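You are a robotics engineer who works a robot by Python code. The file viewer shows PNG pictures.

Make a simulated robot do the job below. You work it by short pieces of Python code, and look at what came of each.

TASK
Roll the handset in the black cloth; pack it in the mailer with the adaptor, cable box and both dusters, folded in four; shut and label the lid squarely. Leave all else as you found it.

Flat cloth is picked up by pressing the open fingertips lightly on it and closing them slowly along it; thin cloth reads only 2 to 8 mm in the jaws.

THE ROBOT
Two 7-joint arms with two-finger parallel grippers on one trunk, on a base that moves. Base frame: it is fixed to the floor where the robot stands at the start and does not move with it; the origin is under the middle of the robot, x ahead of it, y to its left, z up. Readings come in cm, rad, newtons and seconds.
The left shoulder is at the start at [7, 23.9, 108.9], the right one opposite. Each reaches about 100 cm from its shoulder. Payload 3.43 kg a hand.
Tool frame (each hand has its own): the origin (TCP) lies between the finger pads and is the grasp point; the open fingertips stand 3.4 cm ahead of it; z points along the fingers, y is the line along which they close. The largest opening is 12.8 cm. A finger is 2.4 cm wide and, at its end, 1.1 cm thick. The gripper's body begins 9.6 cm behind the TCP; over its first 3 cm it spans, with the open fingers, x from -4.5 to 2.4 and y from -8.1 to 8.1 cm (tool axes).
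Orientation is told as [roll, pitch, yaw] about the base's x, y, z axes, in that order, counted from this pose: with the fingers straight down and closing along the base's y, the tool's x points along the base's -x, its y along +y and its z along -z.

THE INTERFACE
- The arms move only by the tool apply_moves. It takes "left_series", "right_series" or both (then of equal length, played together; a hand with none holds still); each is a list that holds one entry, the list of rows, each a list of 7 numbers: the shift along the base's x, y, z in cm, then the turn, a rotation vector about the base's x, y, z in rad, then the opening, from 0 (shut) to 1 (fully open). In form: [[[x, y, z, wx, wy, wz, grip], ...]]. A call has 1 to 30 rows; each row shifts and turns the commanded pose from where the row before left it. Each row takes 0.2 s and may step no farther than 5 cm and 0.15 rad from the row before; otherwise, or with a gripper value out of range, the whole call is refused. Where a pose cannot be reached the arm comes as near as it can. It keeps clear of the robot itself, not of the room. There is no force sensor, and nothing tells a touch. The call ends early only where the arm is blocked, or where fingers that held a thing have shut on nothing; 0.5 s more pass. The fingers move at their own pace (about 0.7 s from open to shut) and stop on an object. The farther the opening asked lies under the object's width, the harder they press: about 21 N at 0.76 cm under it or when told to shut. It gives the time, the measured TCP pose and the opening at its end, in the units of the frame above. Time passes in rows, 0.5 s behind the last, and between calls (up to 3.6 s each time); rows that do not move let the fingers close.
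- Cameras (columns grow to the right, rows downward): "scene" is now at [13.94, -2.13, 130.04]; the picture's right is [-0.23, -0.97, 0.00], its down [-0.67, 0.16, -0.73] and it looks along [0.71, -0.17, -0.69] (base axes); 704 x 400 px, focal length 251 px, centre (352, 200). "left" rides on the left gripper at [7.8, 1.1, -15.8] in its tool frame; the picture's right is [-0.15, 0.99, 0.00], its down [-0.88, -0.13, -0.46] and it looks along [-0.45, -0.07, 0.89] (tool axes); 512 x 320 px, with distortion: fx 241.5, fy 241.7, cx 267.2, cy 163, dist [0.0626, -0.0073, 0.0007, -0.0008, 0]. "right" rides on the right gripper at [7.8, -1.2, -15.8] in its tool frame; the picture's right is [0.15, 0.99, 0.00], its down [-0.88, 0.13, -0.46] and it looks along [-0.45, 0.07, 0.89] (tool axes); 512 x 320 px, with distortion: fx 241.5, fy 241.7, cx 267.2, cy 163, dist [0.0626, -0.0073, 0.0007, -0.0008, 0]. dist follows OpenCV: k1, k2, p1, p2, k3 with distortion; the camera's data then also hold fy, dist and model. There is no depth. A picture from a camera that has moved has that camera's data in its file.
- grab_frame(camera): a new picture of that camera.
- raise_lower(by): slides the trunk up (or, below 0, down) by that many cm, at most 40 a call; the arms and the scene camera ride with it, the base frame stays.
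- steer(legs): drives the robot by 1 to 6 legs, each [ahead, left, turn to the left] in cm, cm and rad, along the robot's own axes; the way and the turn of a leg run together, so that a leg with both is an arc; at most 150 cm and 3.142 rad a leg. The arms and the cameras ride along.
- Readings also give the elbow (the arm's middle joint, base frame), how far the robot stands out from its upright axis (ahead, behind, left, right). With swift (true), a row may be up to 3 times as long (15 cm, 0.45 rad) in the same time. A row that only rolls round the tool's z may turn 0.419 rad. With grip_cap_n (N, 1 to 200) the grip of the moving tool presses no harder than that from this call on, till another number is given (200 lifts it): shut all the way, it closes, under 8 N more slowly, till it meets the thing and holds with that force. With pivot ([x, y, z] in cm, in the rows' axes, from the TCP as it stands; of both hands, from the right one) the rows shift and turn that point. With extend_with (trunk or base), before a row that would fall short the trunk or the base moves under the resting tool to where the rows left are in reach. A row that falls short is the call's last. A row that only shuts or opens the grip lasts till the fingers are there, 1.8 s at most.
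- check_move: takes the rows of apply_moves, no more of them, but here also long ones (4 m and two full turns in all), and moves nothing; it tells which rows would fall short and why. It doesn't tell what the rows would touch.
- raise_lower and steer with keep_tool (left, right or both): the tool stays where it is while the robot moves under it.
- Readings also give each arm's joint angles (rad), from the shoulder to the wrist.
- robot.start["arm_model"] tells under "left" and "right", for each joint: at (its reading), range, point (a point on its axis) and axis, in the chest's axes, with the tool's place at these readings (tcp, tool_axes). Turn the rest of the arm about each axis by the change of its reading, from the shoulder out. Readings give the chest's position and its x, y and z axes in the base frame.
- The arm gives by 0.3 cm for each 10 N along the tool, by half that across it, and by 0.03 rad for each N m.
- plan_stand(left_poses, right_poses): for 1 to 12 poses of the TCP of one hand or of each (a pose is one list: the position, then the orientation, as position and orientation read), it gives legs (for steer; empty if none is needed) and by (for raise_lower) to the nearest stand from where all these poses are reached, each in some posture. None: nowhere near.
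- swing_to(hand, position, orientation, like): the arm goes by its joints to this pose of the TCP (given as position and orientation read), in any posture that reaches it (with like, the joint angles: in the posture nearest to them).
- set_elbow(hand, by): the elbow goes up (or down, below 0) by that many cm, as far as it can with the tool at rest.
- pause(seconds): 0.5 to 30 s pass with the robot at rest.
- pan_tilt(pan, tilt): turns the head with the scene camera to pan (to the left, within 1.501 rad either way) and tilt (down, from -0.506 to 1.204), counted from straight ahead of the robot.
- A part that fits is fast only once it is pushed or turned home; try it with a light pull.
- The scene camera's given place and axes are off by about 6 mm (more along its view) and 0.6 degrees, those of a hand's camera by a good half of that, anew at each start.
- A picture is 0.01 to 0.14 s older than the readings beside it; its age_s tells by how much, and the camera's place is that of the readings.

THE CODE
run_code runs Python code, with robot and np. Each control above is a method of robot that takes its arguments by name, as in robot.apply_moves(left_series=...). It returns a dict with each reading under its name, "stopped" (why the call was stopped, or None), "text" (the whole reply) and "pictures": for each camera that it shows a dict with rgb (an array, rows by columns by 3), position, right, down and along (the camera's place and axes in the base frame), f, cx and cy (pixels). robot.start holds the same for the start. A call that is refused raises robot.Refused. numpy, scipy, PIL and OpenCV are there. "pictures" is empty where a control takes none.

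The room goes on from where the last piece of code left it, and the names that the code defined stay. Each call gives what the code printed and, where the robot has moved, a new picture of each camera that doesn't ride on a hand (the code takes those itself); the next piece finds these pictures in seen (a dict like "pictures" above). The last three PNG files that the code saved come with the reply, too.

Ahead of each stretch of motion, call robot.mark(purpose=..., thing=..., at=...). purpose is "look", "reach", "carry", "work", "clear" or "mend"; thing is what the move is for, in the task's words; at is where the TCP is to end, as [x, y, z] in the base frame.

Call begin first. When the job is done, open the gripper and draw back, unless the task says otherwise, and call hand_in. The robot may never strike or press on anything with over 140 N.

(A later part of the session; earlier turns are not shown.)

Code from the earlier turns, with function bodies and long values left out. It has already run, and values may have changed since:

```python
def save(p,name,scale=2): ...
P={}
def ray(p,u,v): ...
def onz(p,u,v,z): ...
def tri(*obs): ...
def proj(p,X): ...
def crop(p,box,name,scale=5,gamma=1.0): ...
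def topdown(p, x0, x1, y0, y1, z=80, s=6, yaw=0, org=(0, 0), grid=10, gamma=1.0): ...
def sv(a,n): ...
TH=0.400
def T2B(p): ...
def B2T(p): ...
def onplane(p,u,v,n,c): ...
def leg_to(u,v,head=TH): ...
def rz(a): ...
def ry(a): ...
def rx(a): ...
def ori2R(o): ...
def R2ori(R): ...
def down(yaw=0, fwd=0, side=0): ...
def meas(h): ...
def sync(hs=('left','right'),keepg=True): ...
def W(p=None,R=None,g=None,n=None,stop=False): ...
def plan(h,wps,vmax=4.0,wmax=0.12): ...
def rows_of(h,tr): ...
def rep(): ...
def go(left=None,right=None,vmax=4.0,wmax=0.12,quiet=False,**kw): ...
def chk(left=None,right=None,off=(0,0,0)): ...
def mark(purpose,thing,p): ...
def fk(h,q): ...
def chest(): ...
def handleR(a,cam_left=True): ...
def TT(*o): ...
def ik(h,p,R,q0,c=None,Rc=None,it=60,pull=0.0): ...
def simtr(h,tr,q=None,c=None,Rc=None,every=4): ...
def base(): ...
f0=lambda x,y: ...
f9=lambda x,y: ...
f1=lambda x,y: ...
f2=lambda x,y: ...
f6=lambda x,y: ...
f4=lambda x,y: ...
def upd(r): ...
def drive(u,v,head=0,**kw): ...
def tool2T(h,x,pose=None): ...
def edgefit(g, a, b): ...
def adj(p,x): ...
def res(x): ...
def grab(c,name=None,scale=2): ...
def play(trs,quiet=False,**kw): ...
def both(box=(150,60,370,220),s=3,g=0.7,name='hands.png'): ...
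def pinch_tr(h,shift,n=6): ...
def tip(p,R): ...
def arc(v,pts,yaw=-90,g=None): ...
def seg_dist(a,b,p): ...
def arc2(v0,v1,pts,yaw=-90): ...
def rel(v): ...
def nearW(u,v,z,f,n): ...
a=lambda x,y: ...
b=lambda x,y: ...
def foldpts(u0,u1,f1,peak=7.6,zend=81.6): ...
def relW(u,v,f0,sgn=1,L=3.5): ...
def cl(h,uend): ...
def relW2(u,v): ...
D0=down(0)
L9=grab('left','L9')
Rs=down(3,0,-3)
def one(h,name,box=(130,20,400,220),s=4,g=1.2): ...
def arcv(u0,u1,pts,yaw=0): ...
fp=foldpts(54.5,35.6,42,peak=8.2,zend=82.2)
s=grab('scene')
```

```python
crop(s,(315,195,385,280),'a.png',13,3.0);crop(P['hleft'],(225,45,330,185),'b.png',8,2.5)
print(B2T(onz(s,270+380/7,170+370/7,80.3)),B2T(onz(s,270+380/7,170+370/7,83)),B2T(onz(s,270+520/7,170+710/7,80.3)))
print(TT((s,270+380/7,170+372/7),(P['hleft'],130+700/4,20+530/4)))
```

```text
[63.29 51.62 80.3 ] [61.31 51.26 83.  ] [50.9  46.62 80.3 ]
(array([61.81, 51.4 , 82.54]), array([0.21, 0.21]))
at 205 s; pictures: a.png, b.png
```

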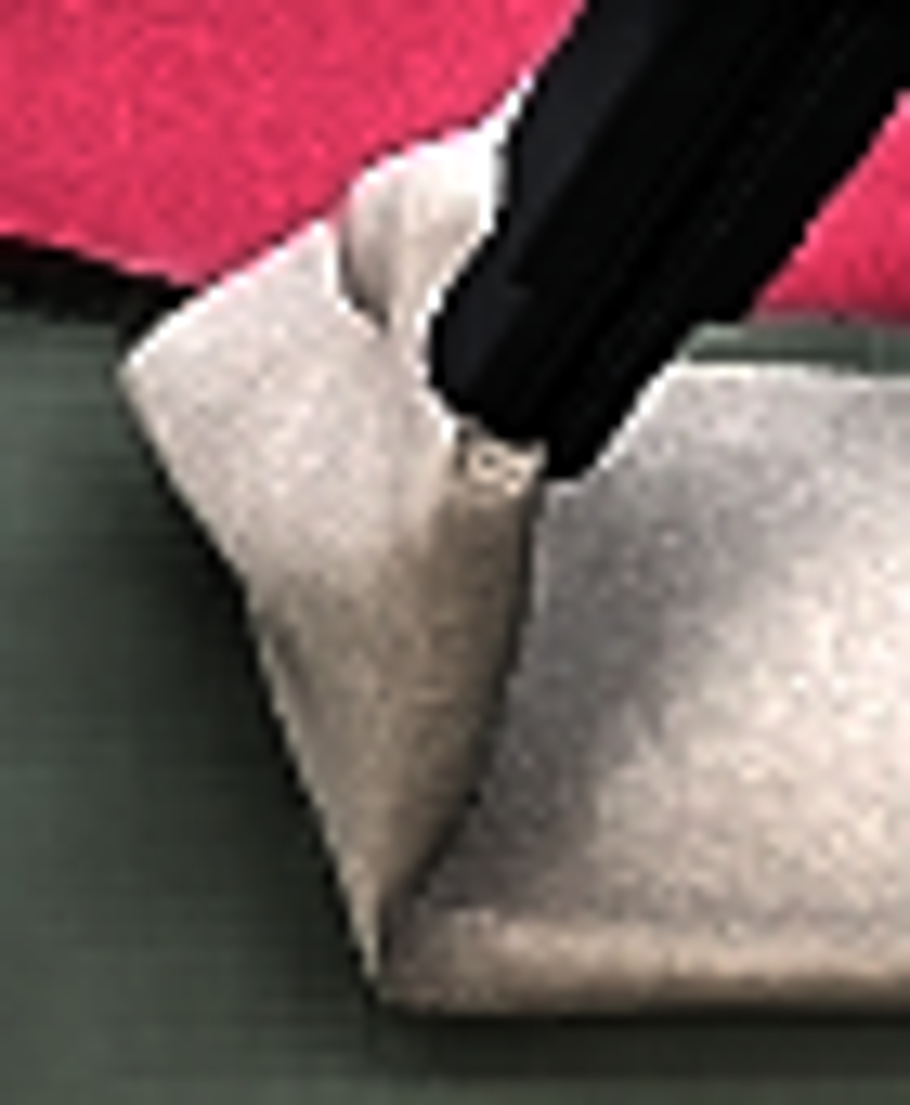

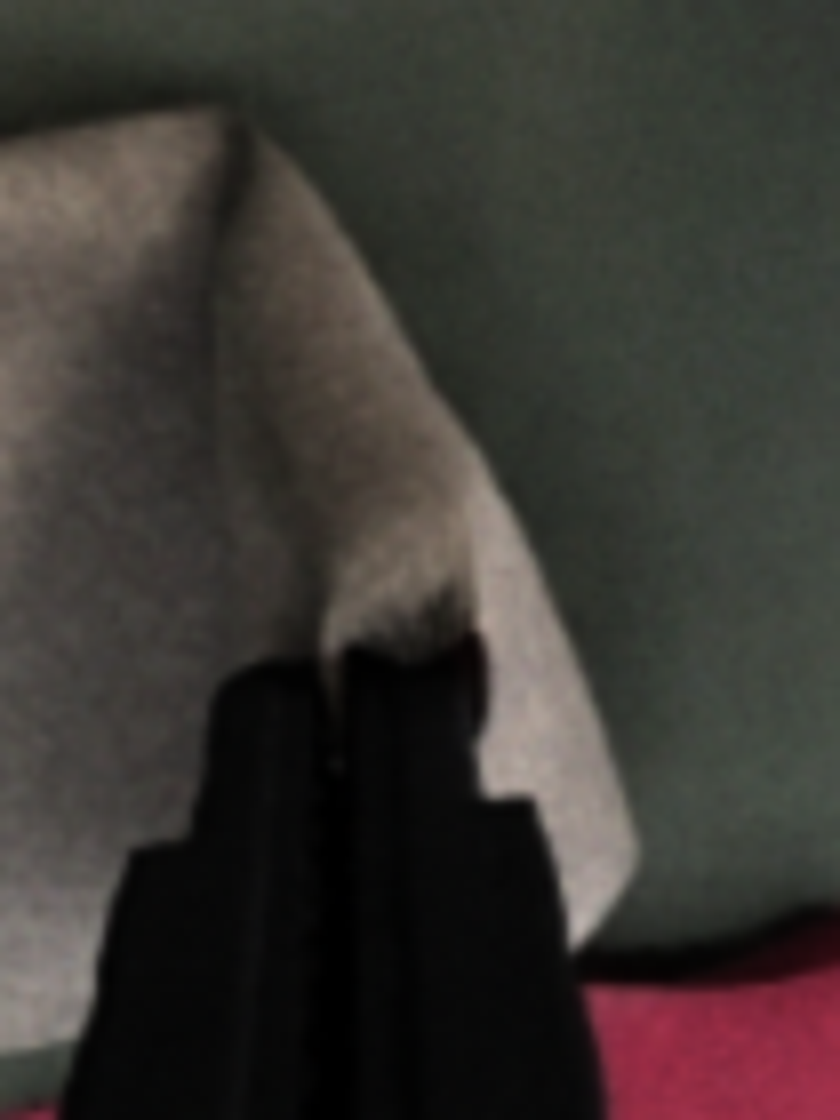

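```python
go(left=arcv(56.6,56.4,fp[3:],2))
one('left','b.png',box=(150,20,420,220),g=1.8);s=grab('scene');crop(s,(320,195,430,290),'a.png',10,2.5)
```

```text
rows 6
 left: p=[56.41 33.19 84.85] err=[ 0.01 -0.13  0.12] rot_err=[0.01 0.14 0.29] g=0.22 elbow=[ 59.14  49.48 113.9 ] q=[1.726, -0.405, -1.901, 1.422, 1.923, -1.929, 1.805]
 right: p=[61.91  1.96 94.07] err=[-0.09 -0.04  0.07] rot_err=[ 0.29 -0.11  0.  ] g=3.6 elbow=[ 35.31 -18.95 114.7 ] q=[2.014, 1.285, -1.838, 2.07, -1.389, 1.648, -2.365]
 base [14.33 45.1 ] 0.008 chest z 108.96 t 206.8
at 207 s; pictures: scene, b.png, a.png
```

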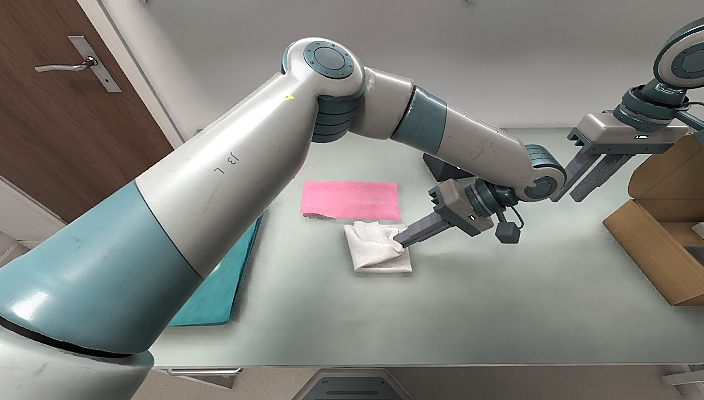

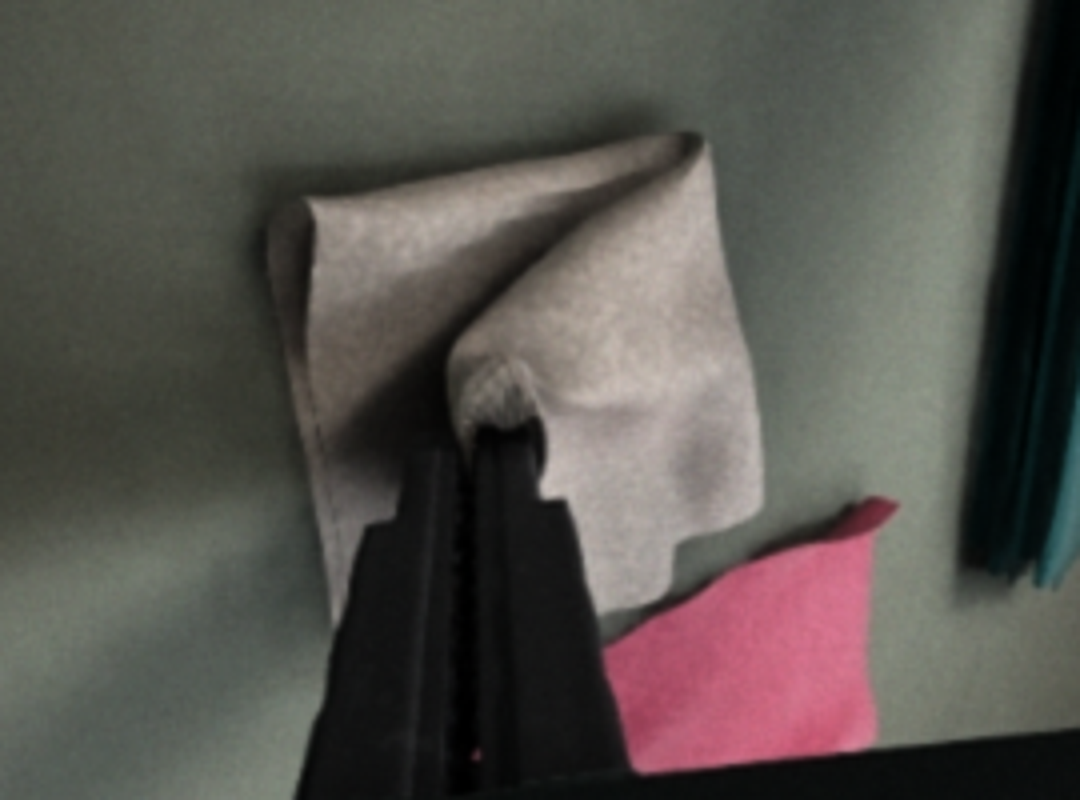

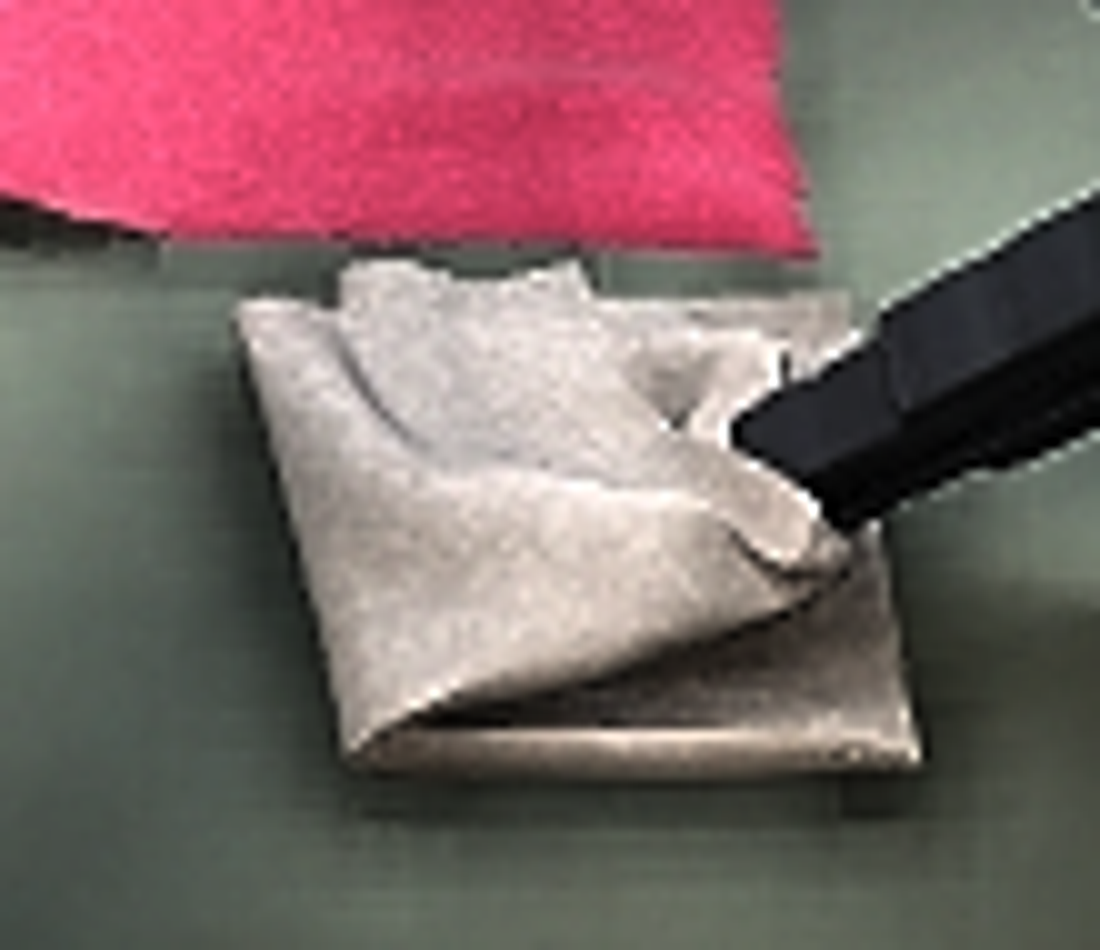

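```python
mark("mend","white duster",[56.6,54.8,84])
go(left=arcv(56.4,56.6,[fp[4],fp[3],(45.05,89.3,18,2),(50.8,87.2,3,3)],2))
one('left','b.png',box=(150,20,420,220),g=1.8);s=grab('scene');crop(s,(280,195,430,290),'a.png',8,2.5)
```

```text
rows 9
 left: p=[56.61 50.64 90.7 ] err=[0.01 0.02 0.1 ] rot_err=[ 0.08  0.34 -0.11] g=0.22 elbow=[ 60.86  82.84 118.3 ] q=[1.806, 0.4, -1.663, 2.225, 1.759, -1.491, 1.834]
 right: p=[61.91  1.98 94.1 ] err=[-0.09 -0.02  0.1 ] rot_err=[ 0.29 -0.11  0.  ] g=3.6 elbow=[ 35.18 -19.   114.6 ] q=[2.012, 1.288, -1.838, 2.068, -1.391, 1.646, -2.37]
 base [14.33 45.1 ] 0.008 chest z 108.97 t 210.2
at 210 s; pictures: scene, b.png, a.png
```

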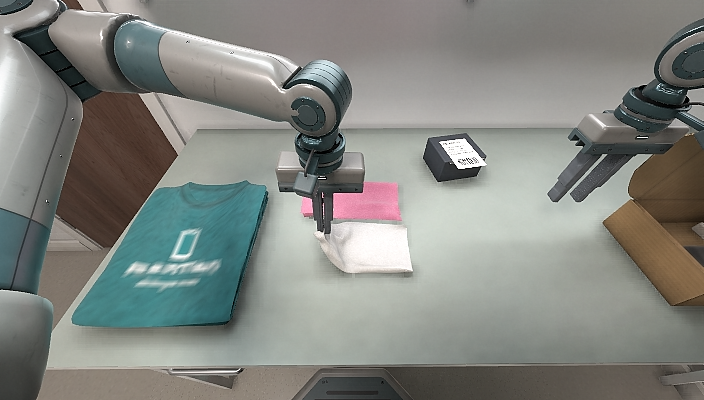

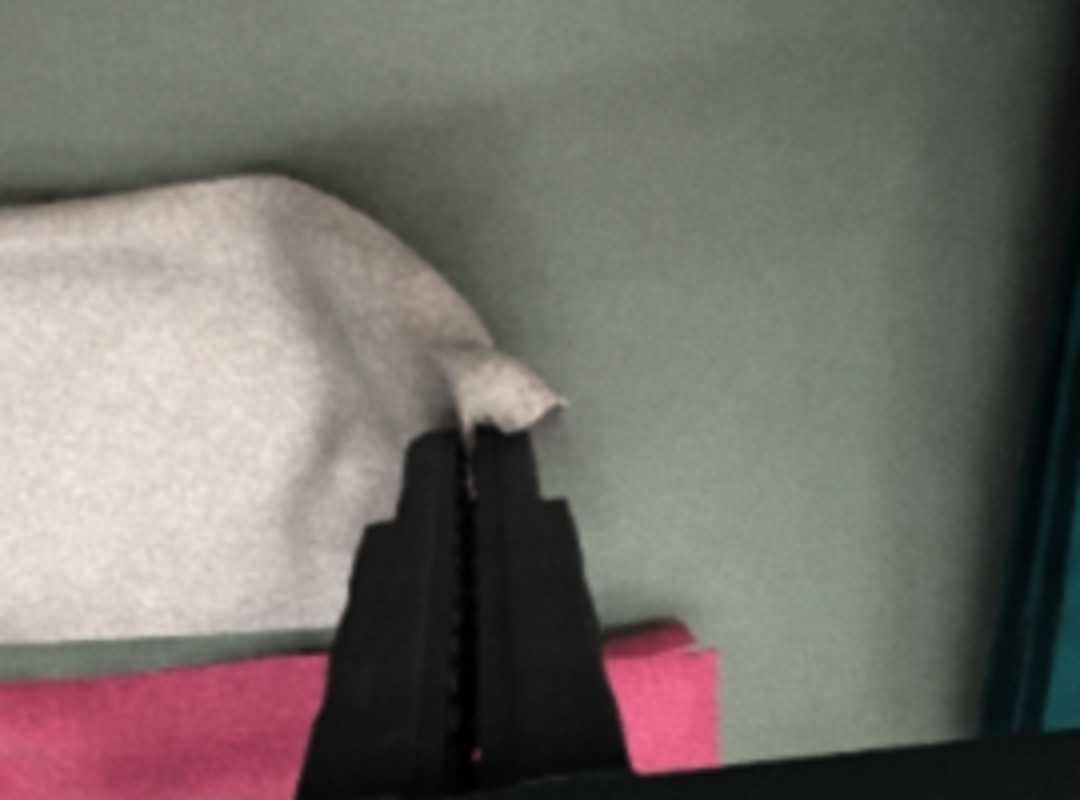

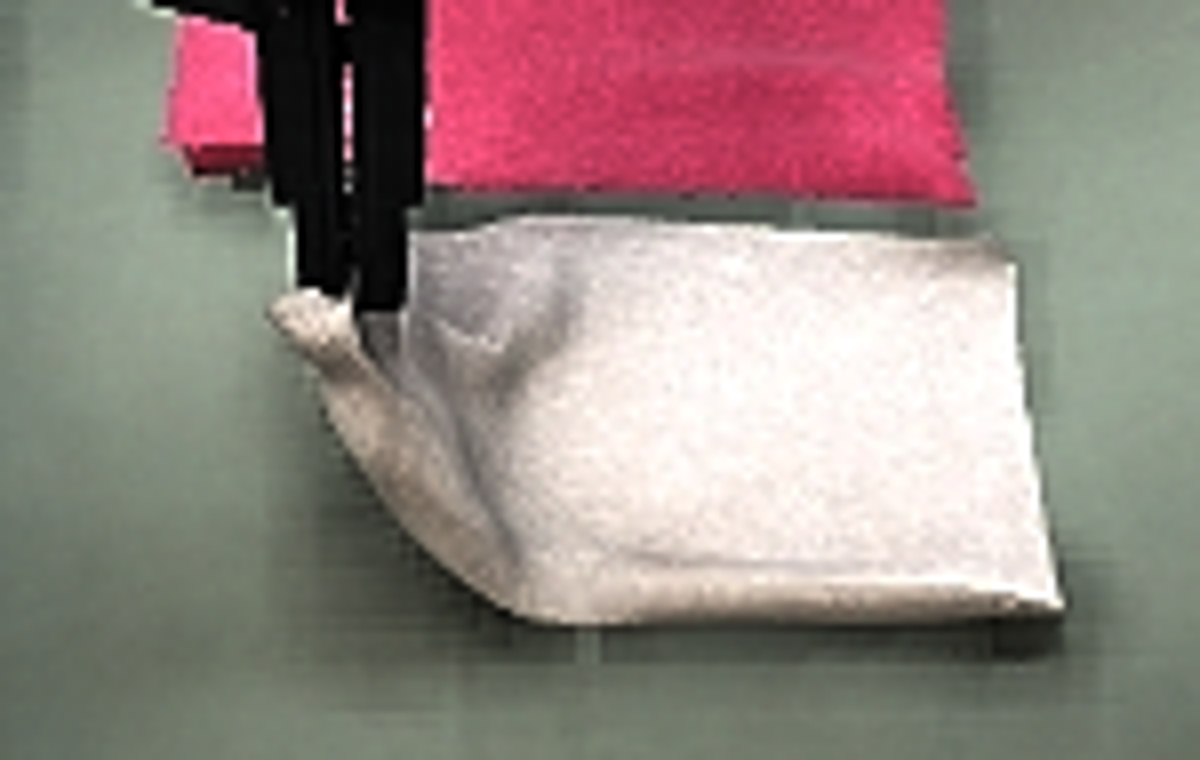

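```python
go(left=arcv(56.6,56.6,[(53.8,83.6,-3,2),(55.0,81.3,-3,2)],2)+[W(g=3.6,n=2,stop=True),W([55.8,56.0,89.5],down(2),4.4,n=3)])
s=grab('scene');L9=grab('left','L9');crop(s,(280,195,430,290),'b.png',8,2.5)
sv(np.hstack([topdown(p,46,70,28,64,z=80.4,s=18,yaw=TH,grid=2,gamma=2) for p in (L9,s)]),'a.png')
```

```text
rows 9
 left: p=[55.72 55.99 89.61] err=[-0.08 -0.01  0.11] rot_err=[-0.23  0.11 -0.22] g=4.42 elbow=[ 58.14  89.74 116.4 ] q=[1.775, 0.576, -1.66, 2.342, 1.707, -1.464, 1.782]
 right: p=[61.89  1.95 94.09] err=[-0.11 -0.05  0.09] rot_err=[ 0.29 -0.11  0.  ] g=3.6 elbow=[ 35.18 -19.   114.6 ] q=[2.012, 1.288, -1.838, 2.066, -1.391, 1.646, -2.37]
 base [14.33 45.1 ] 0.008 chest z 108.97 t 217.4
at 217 s; pictures: scene, L9.png, b.png, a.png
```

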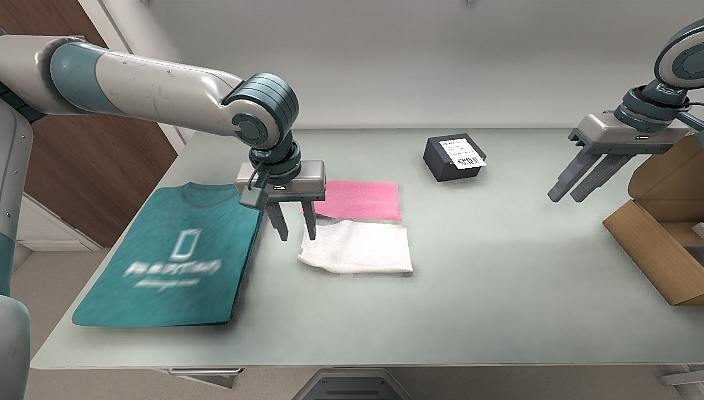

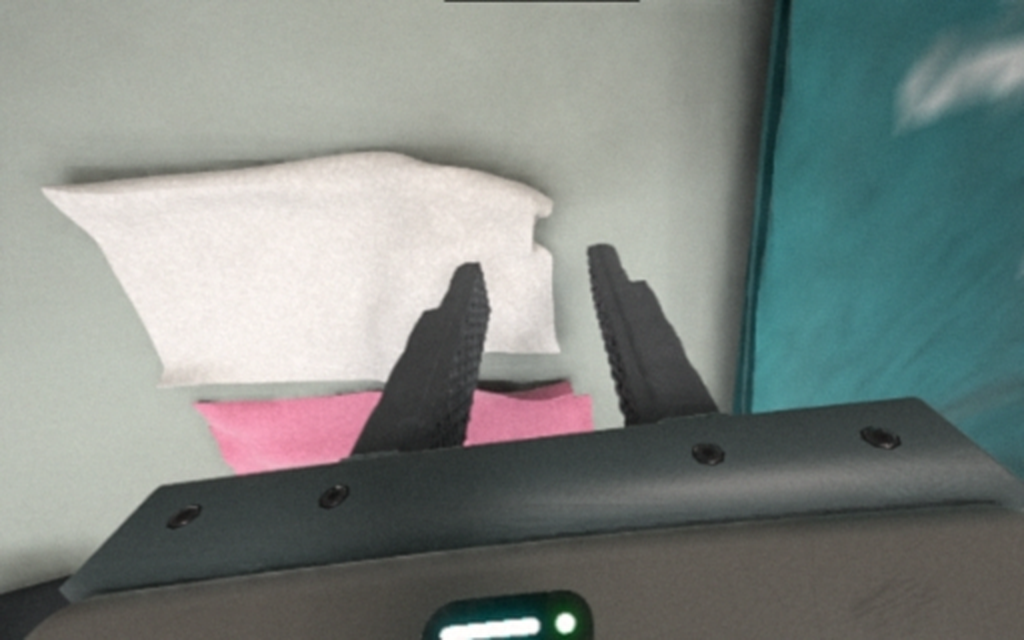

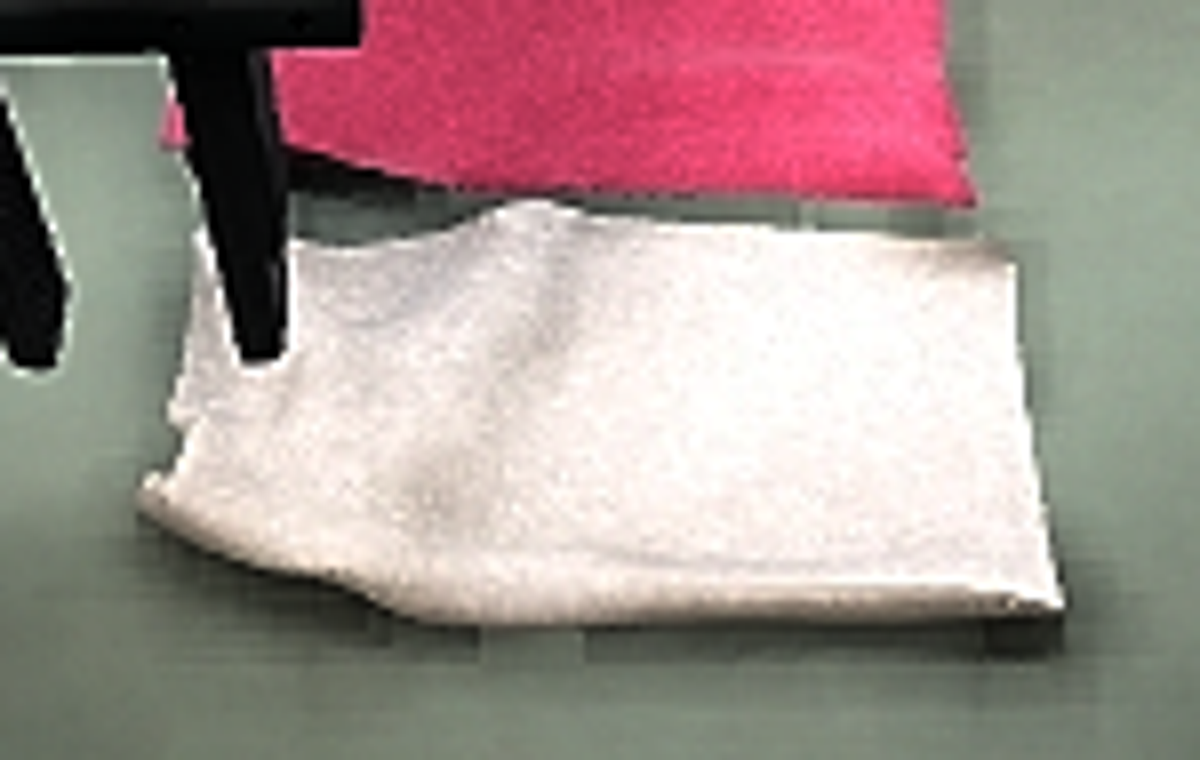

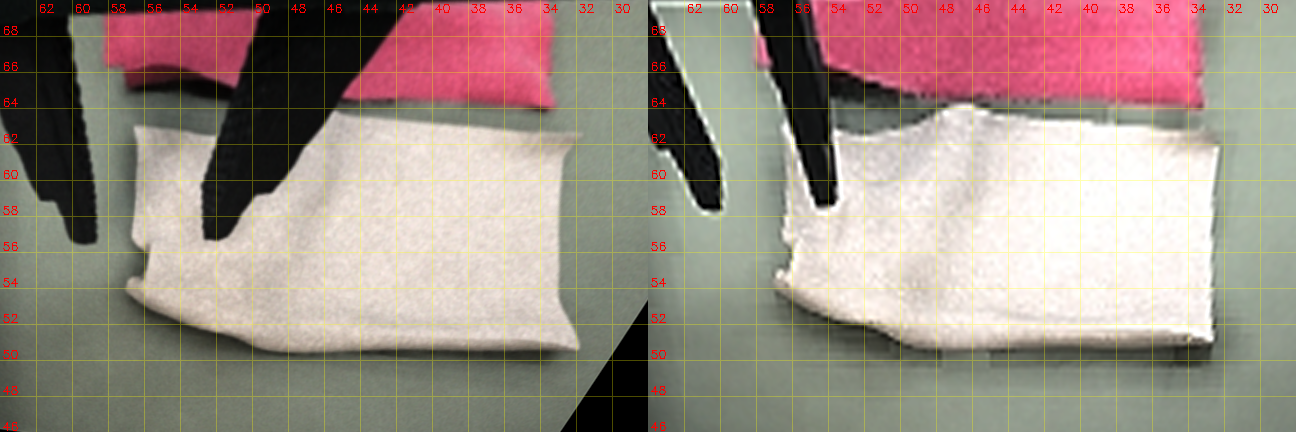

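```python
mark("reach","pink duster",[70.5,34.5,87.5])
go(left=[W([50,80,96],down(-60),4.1)],right=[W([64,16,95],D0),W([70.3,34.3,88],D0,4.4)])
R24=grab('right','R24');s=grab('scene')
sv(np.hstack([topdown(p,60,82,28,62,z=80.3,s=20,yaw=TH,grid=1,gamma=1.3) for p in (R24,s)]),'a.png')
```

```text
rows 11
 left: p=[49.92 79.95 96.12] err=[-0.08 -0.05  0.12] rot_err=[-0.21  0.01 -0.05] g=4.12 elbow=[ 34.63 109.67 113.6 ] q=[1.885, 1.309, -1.51, 2.482, 1.909, -1.723, 0.154]
 right: p=[70.17 34.27 88.12] err=[-0.13 -0.03  0.12] rot_err=[-0.   -0.11 -0.11] g=4.3 elbow=[ 58.89   2.68 118.2 ] q=[1.831, 0.52, -1.843, 1.904, -1.403, 1.365, -1.803]
 base [14.33 45.1 ] 0.008 chest z 109.01 t 221.0
at 221 s; pictures: scene, R24.png, a.png
```

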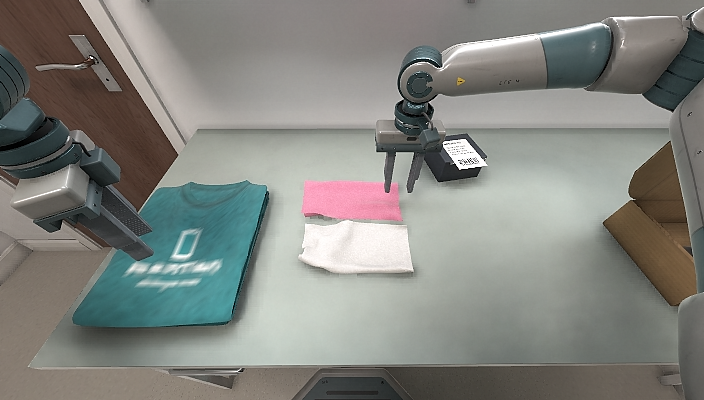

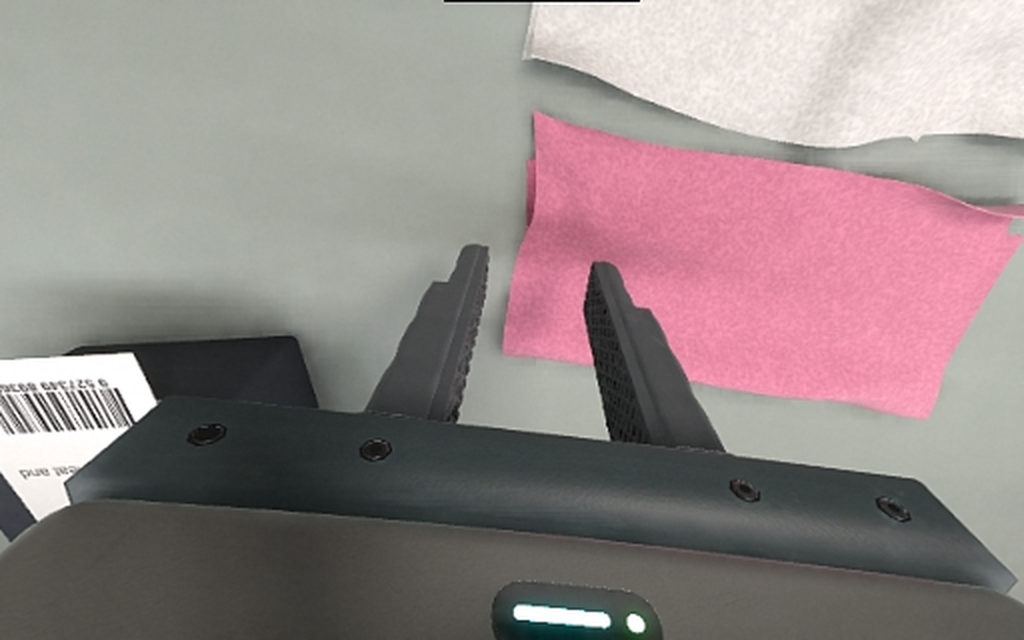

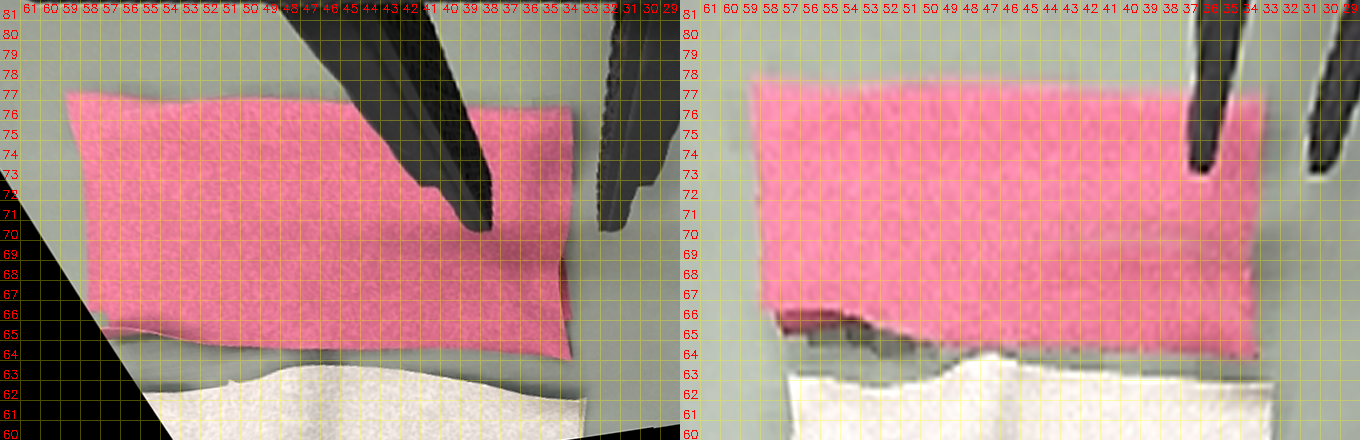

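```python
def sched(u,vin,sgn,g,t=0.27,press=0.42,yaw=0,thmax=7.5):
    # inner pad edge at (u,vin); outer finger lies toward -sgn*v ... sgn=+1: cloth body lies toward +v
    th=min(thmax,np.degrees(np.arcsin(t/(max(g,0.5)+0.9))))
    R=down(yaw,0,sgn*th); y=R[:,1]*np.sign(R[1,1])*sgn
    return tip(np.array([u,vin,80+t-press])-y*max(g,0.5)/2,R),R
def sched_tr(u,vin,sgn,g0,**k):
    gs=list(np.linspace(g0,1.3,int(round((g0-1.3)/0.45))+1)[1:])+[0,0,0,0]
    return [(*sched(u,vin,sgn,g,**k),g) for g in gs]
p,R=sched(71.1,37.6,1,4.8)
mark("reach","pink duster",p)
go(right=[W(p+[0,0,2],R,4.8,n=2),W(p,n=3)])
one('right','a.png')
mark("work","pink duster",p+[0,2,0])
play({'right':sched_tr(71.1,37.6,1,4.8)})
one('right','b.png');s=grab('scene');crop(s,(330,160,440,240),'c.png',10,1.3)
```

```text
rows 5
 left: p=[49.88 79.92 96.12] err=[-0.12 -0.08  0.12] rot_err=[-0.31 -0.04 -0.05] g=4.12 elbow=[ 34.73 109.63 113.6 ] q=[1.883, 1.309, -1.51, 2.482, 1.908, -1.721, 0.155]
 right: p=[71.02 34.95 83.57] err=[-0.08 -0.09  0.44] rot_err=[-0.02 -0.11 -0.11] g=4.8 elbow=[ 59.52   2.63 114.8 ] q=[1.744, 0.52, -1.855, 1.878, -1.478, 1.29, -1.815]
 base [14.33 45.1 ] 0.008 chest z 109.03 t 222.4
rows 12
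 left: p=[49.93 79.86 96.13] err=[-0.07 -0.14  0.13] rot_err=[-0.21  0.01 -0.05] g=4.12 elbow=[ 34.73 109.63 113.6 ] q=[1.883, 1.307, -1.51, 2.48, 1.908, -1.721, 0.154]
 right: p=[71.06 36.54 83.55] err=[-0.04 -0.37  0.36] rot_err=[-0.4  -0.    0.06] g=0.44 elbow=[ 59.58   2.5  114.2 ] q=[1.728, 0.527, -1.838, 1.876, -1.468, 1.23, -1.827]
 base [14.33 45.1 ] 0.008 chest z 109.0 t 224.8
at 225 s; pictures: scene, a.png, b.png, c.png
```

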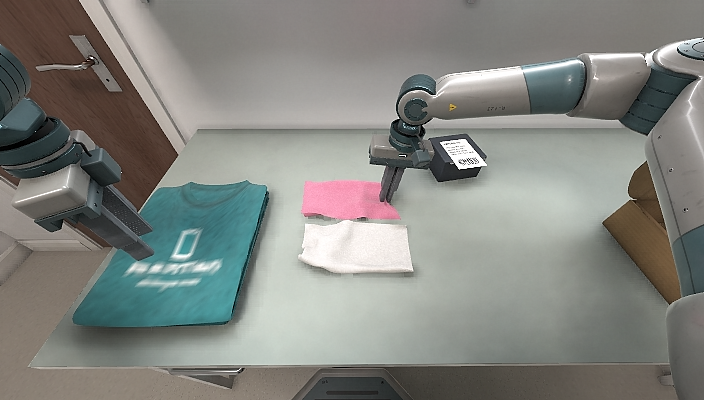

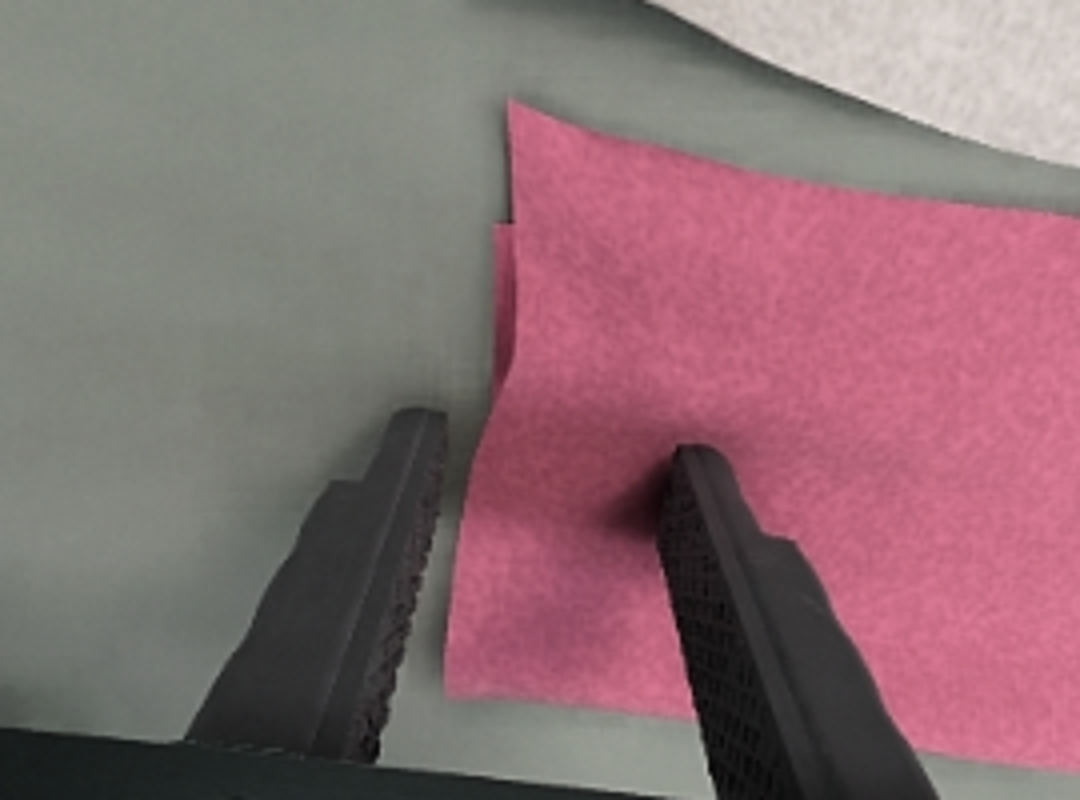

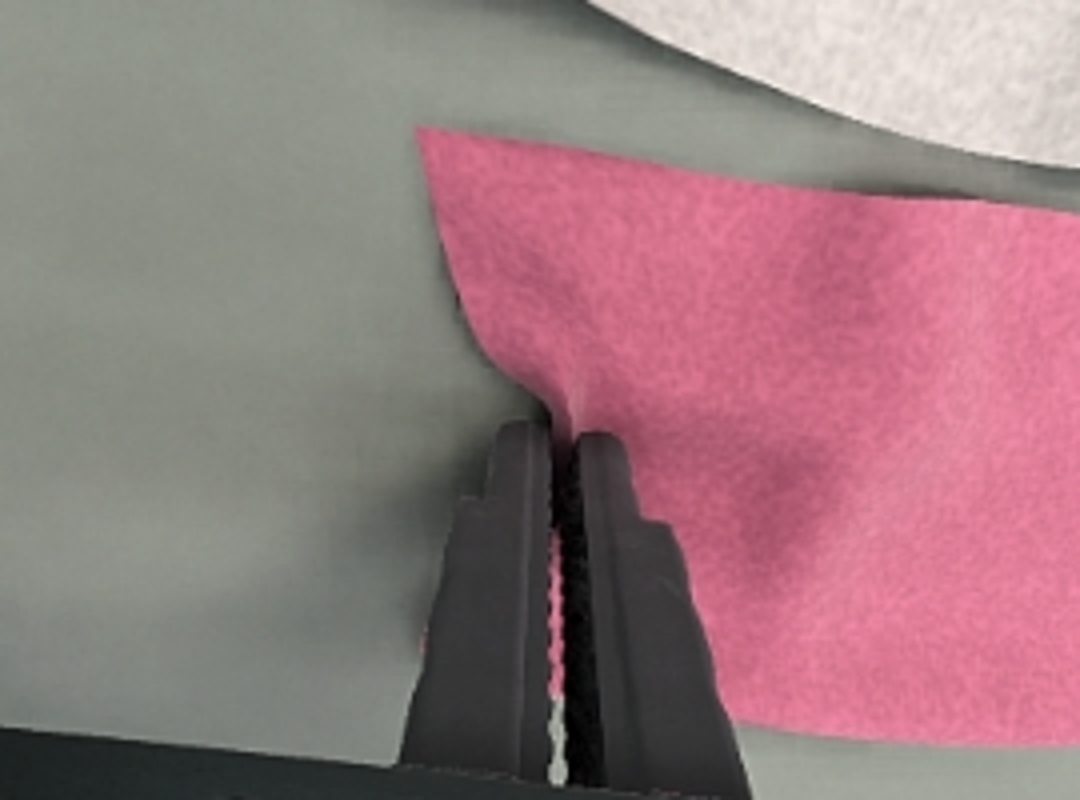

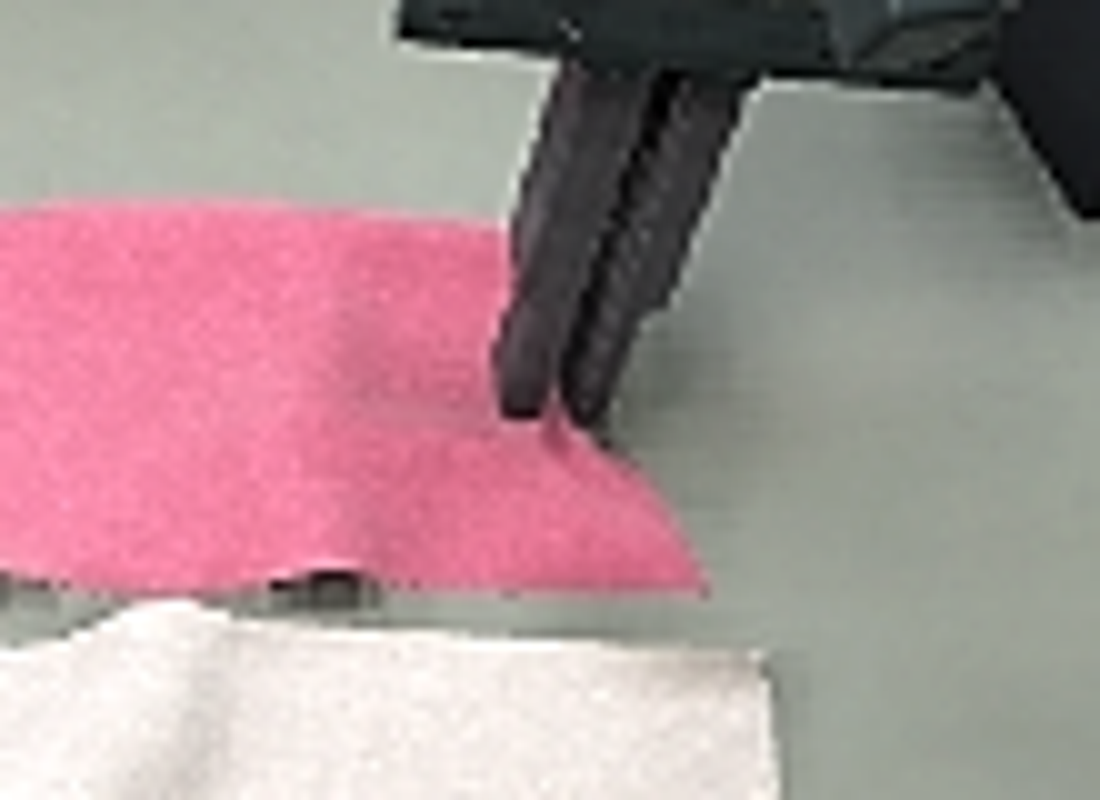

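```python
fp=foldpts(36.9,55.1,-38,peak=8.6,zend=82.2)
tr=plan('right',arcv(71.1,71.1,fp,0))
simtr('right',tr,every=4)
mark("work","pink duster",tr[-1][0])
play({'right':tr})
one('right','b.png',g=1.3);s=grab('scene');crop(s,(280,160,410,240),'c.png',9,1.3)
```

```text
0 [71.1  37.28 84.76] [ 1.76  0.47 -1.85  1.84 -1.44  1.29 -1.81] 0.0 0.0 el [ 60.26   4.74 115.53] wr [ 71.1   35.95 108.31]
4 [71.1  44.11 91.45] [ 1.89  0.16 -1.86  1.63 -1.31  1.56 -1.75] 0.0 0.0 el [ 62.14  17.75 121.48] wr [ 71.1   49.58 114.4 ]
8 [71.1  54.49 88.49] [ 1.82 -0.29 -1.99  1.15 -1.27  1.8  -1.81] 0.0 0.0 el [ 60.33  36.69 117.82] wr [ 71.1  67.3 108.3]
11 [71.1  57.19 84.88] [ 1.73 -0.4  -2.05  0.95 -1.3   1.86 -1.87] 1.7 0.03 el [ 59.22  40.77 113.61] wr [ 72.54  70.23 103.7 ]
rows 12
 left: p=[49.95 79.91 96.1 ] err=[-0.05 -0.09  0.1 ] rot_err=[-0.21  0.01 -0.05] g=4.12 elbow=[ 34.92 109.55 113.8 ] q=[1.883, 1.304, -1.51, 2.484, 1.908, -1.719, 0.162]
 right: p=[71.05 57.09 84.99] err=[-0.05 -0.1   0.11] rot_err=[ 0.3   0.11 -0.11] g=0.2 elbow=[ 59.34  40.71 112.9 ] q=[1.703, -0.4, -1.977, 0.99, -1.37, 1.901, -1.834]
 base [14.33 45.1 ] 0.008 chest z 109.12 t 227.9
at 228 s; pictures: scene, b.png, c.png
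```

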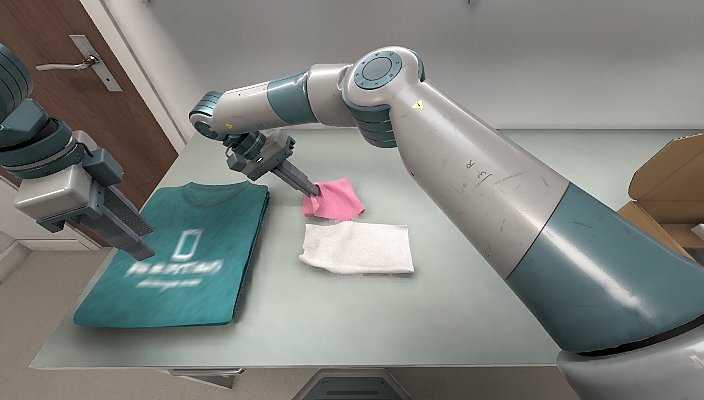

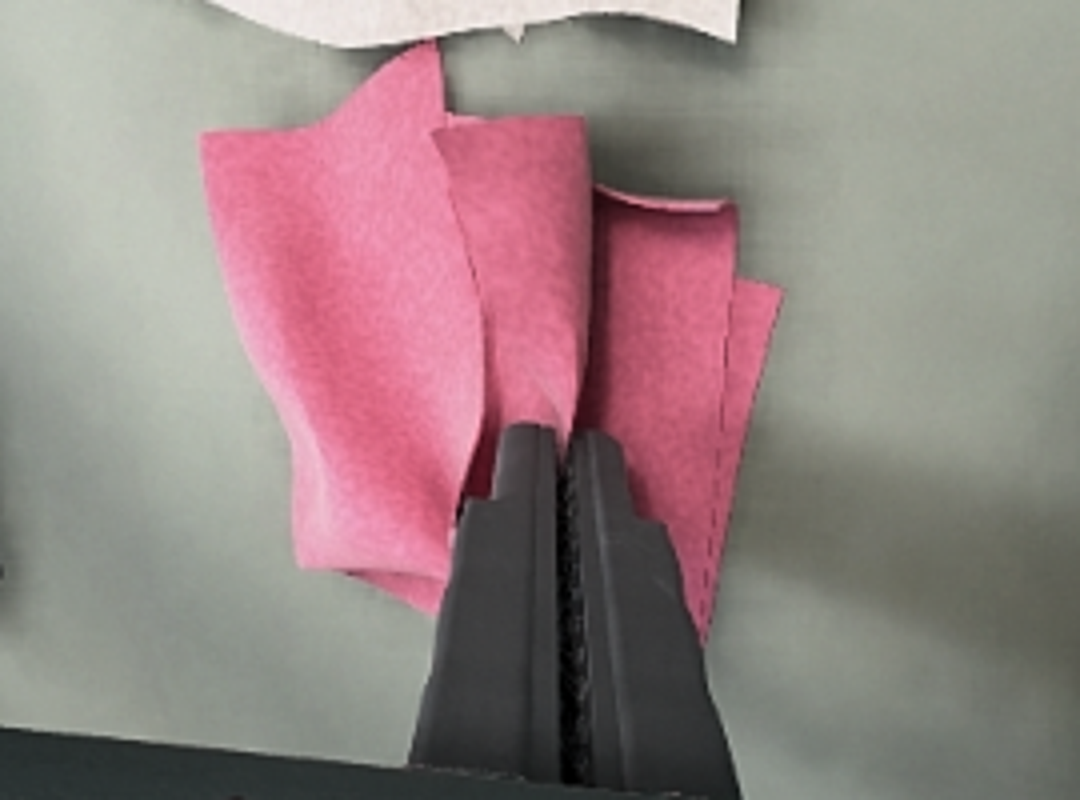

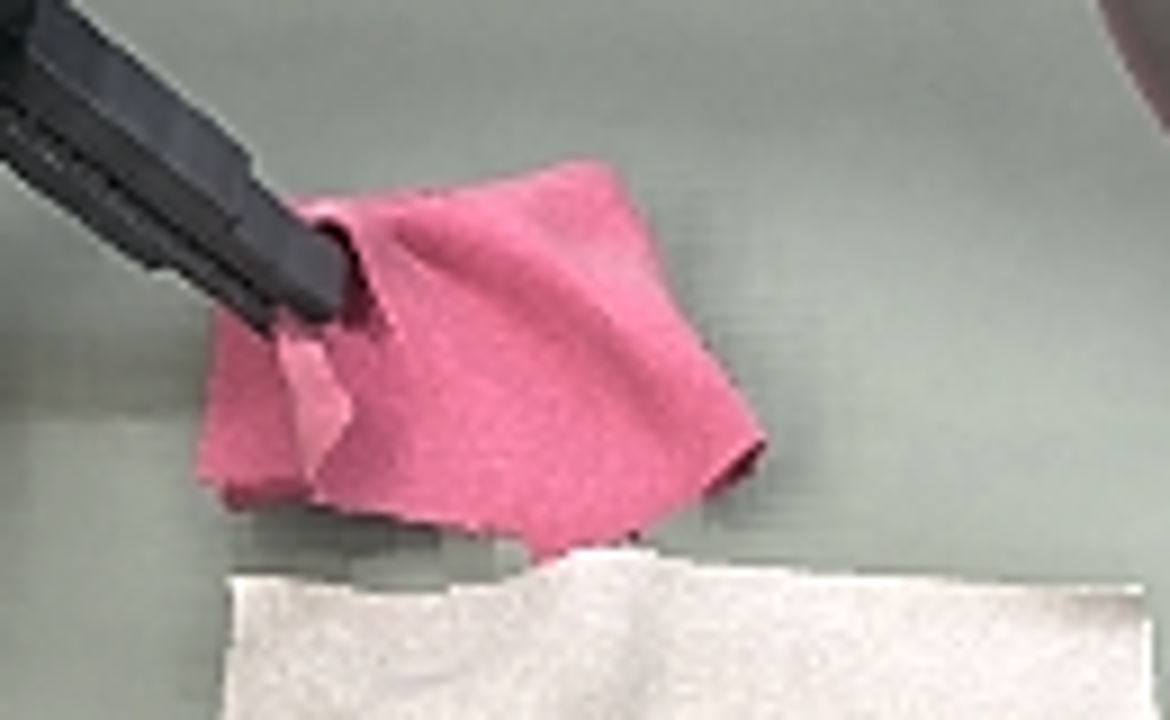

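```python
mark("mend","pink duster",[70,56,89])
Ra=down(0,0,-36);Rm=down(0,0,-22);Rc=down(0,0,-8)
go(right=[W(tip([71.1,55.6,82.2],Ra),Ra,n=1),W(g=2.0,n=2,stop=True),W(tip([70.6,57.3,81.7],Rm),Rm,n=3),W(tip([70.3,59.5,81.2],Rc),Rc,n=3),W([69.5,58,88],D0,n=2),W([67,52,90.5],n=2)])
R24=grab('right','R24');s=grab('scene');crop(s,(280,160,410,240),'c.png',9,1.3)
sv(topdown(R24,58,82,36,64,z=80.5,s=30,yaw=TH,grid=2,gamma=1.3),'a.png')
```

```text
rows 13
 left: p=[49.99 79.97 96.06] err=[-0.01 -0.03  0.06] rot_err=[-0.31 -0.04 -0.05] g=4.12 elbow=[ 34.73 109.63 113.7 ] q=[1.881, 1.307, -1.511, 2.482, 1.906, -1.719, 0.155]
 right: p=[66.95 51.96 90.56] err=[-0.05 -0.04  0.06] rot_err=[0.11 0.   0.17] g=2.0 elbow=[ 63.37  18.15 117.4 ] q=[1.773, 0.148, -1.679, 1.738, -1.389, 1.459, -1.574]
 base [14.33 45.1 ] 0.008 chest z 109.11 t 231.5
at 232 s; pictures: scene, R24.png, c.png, a.png
```

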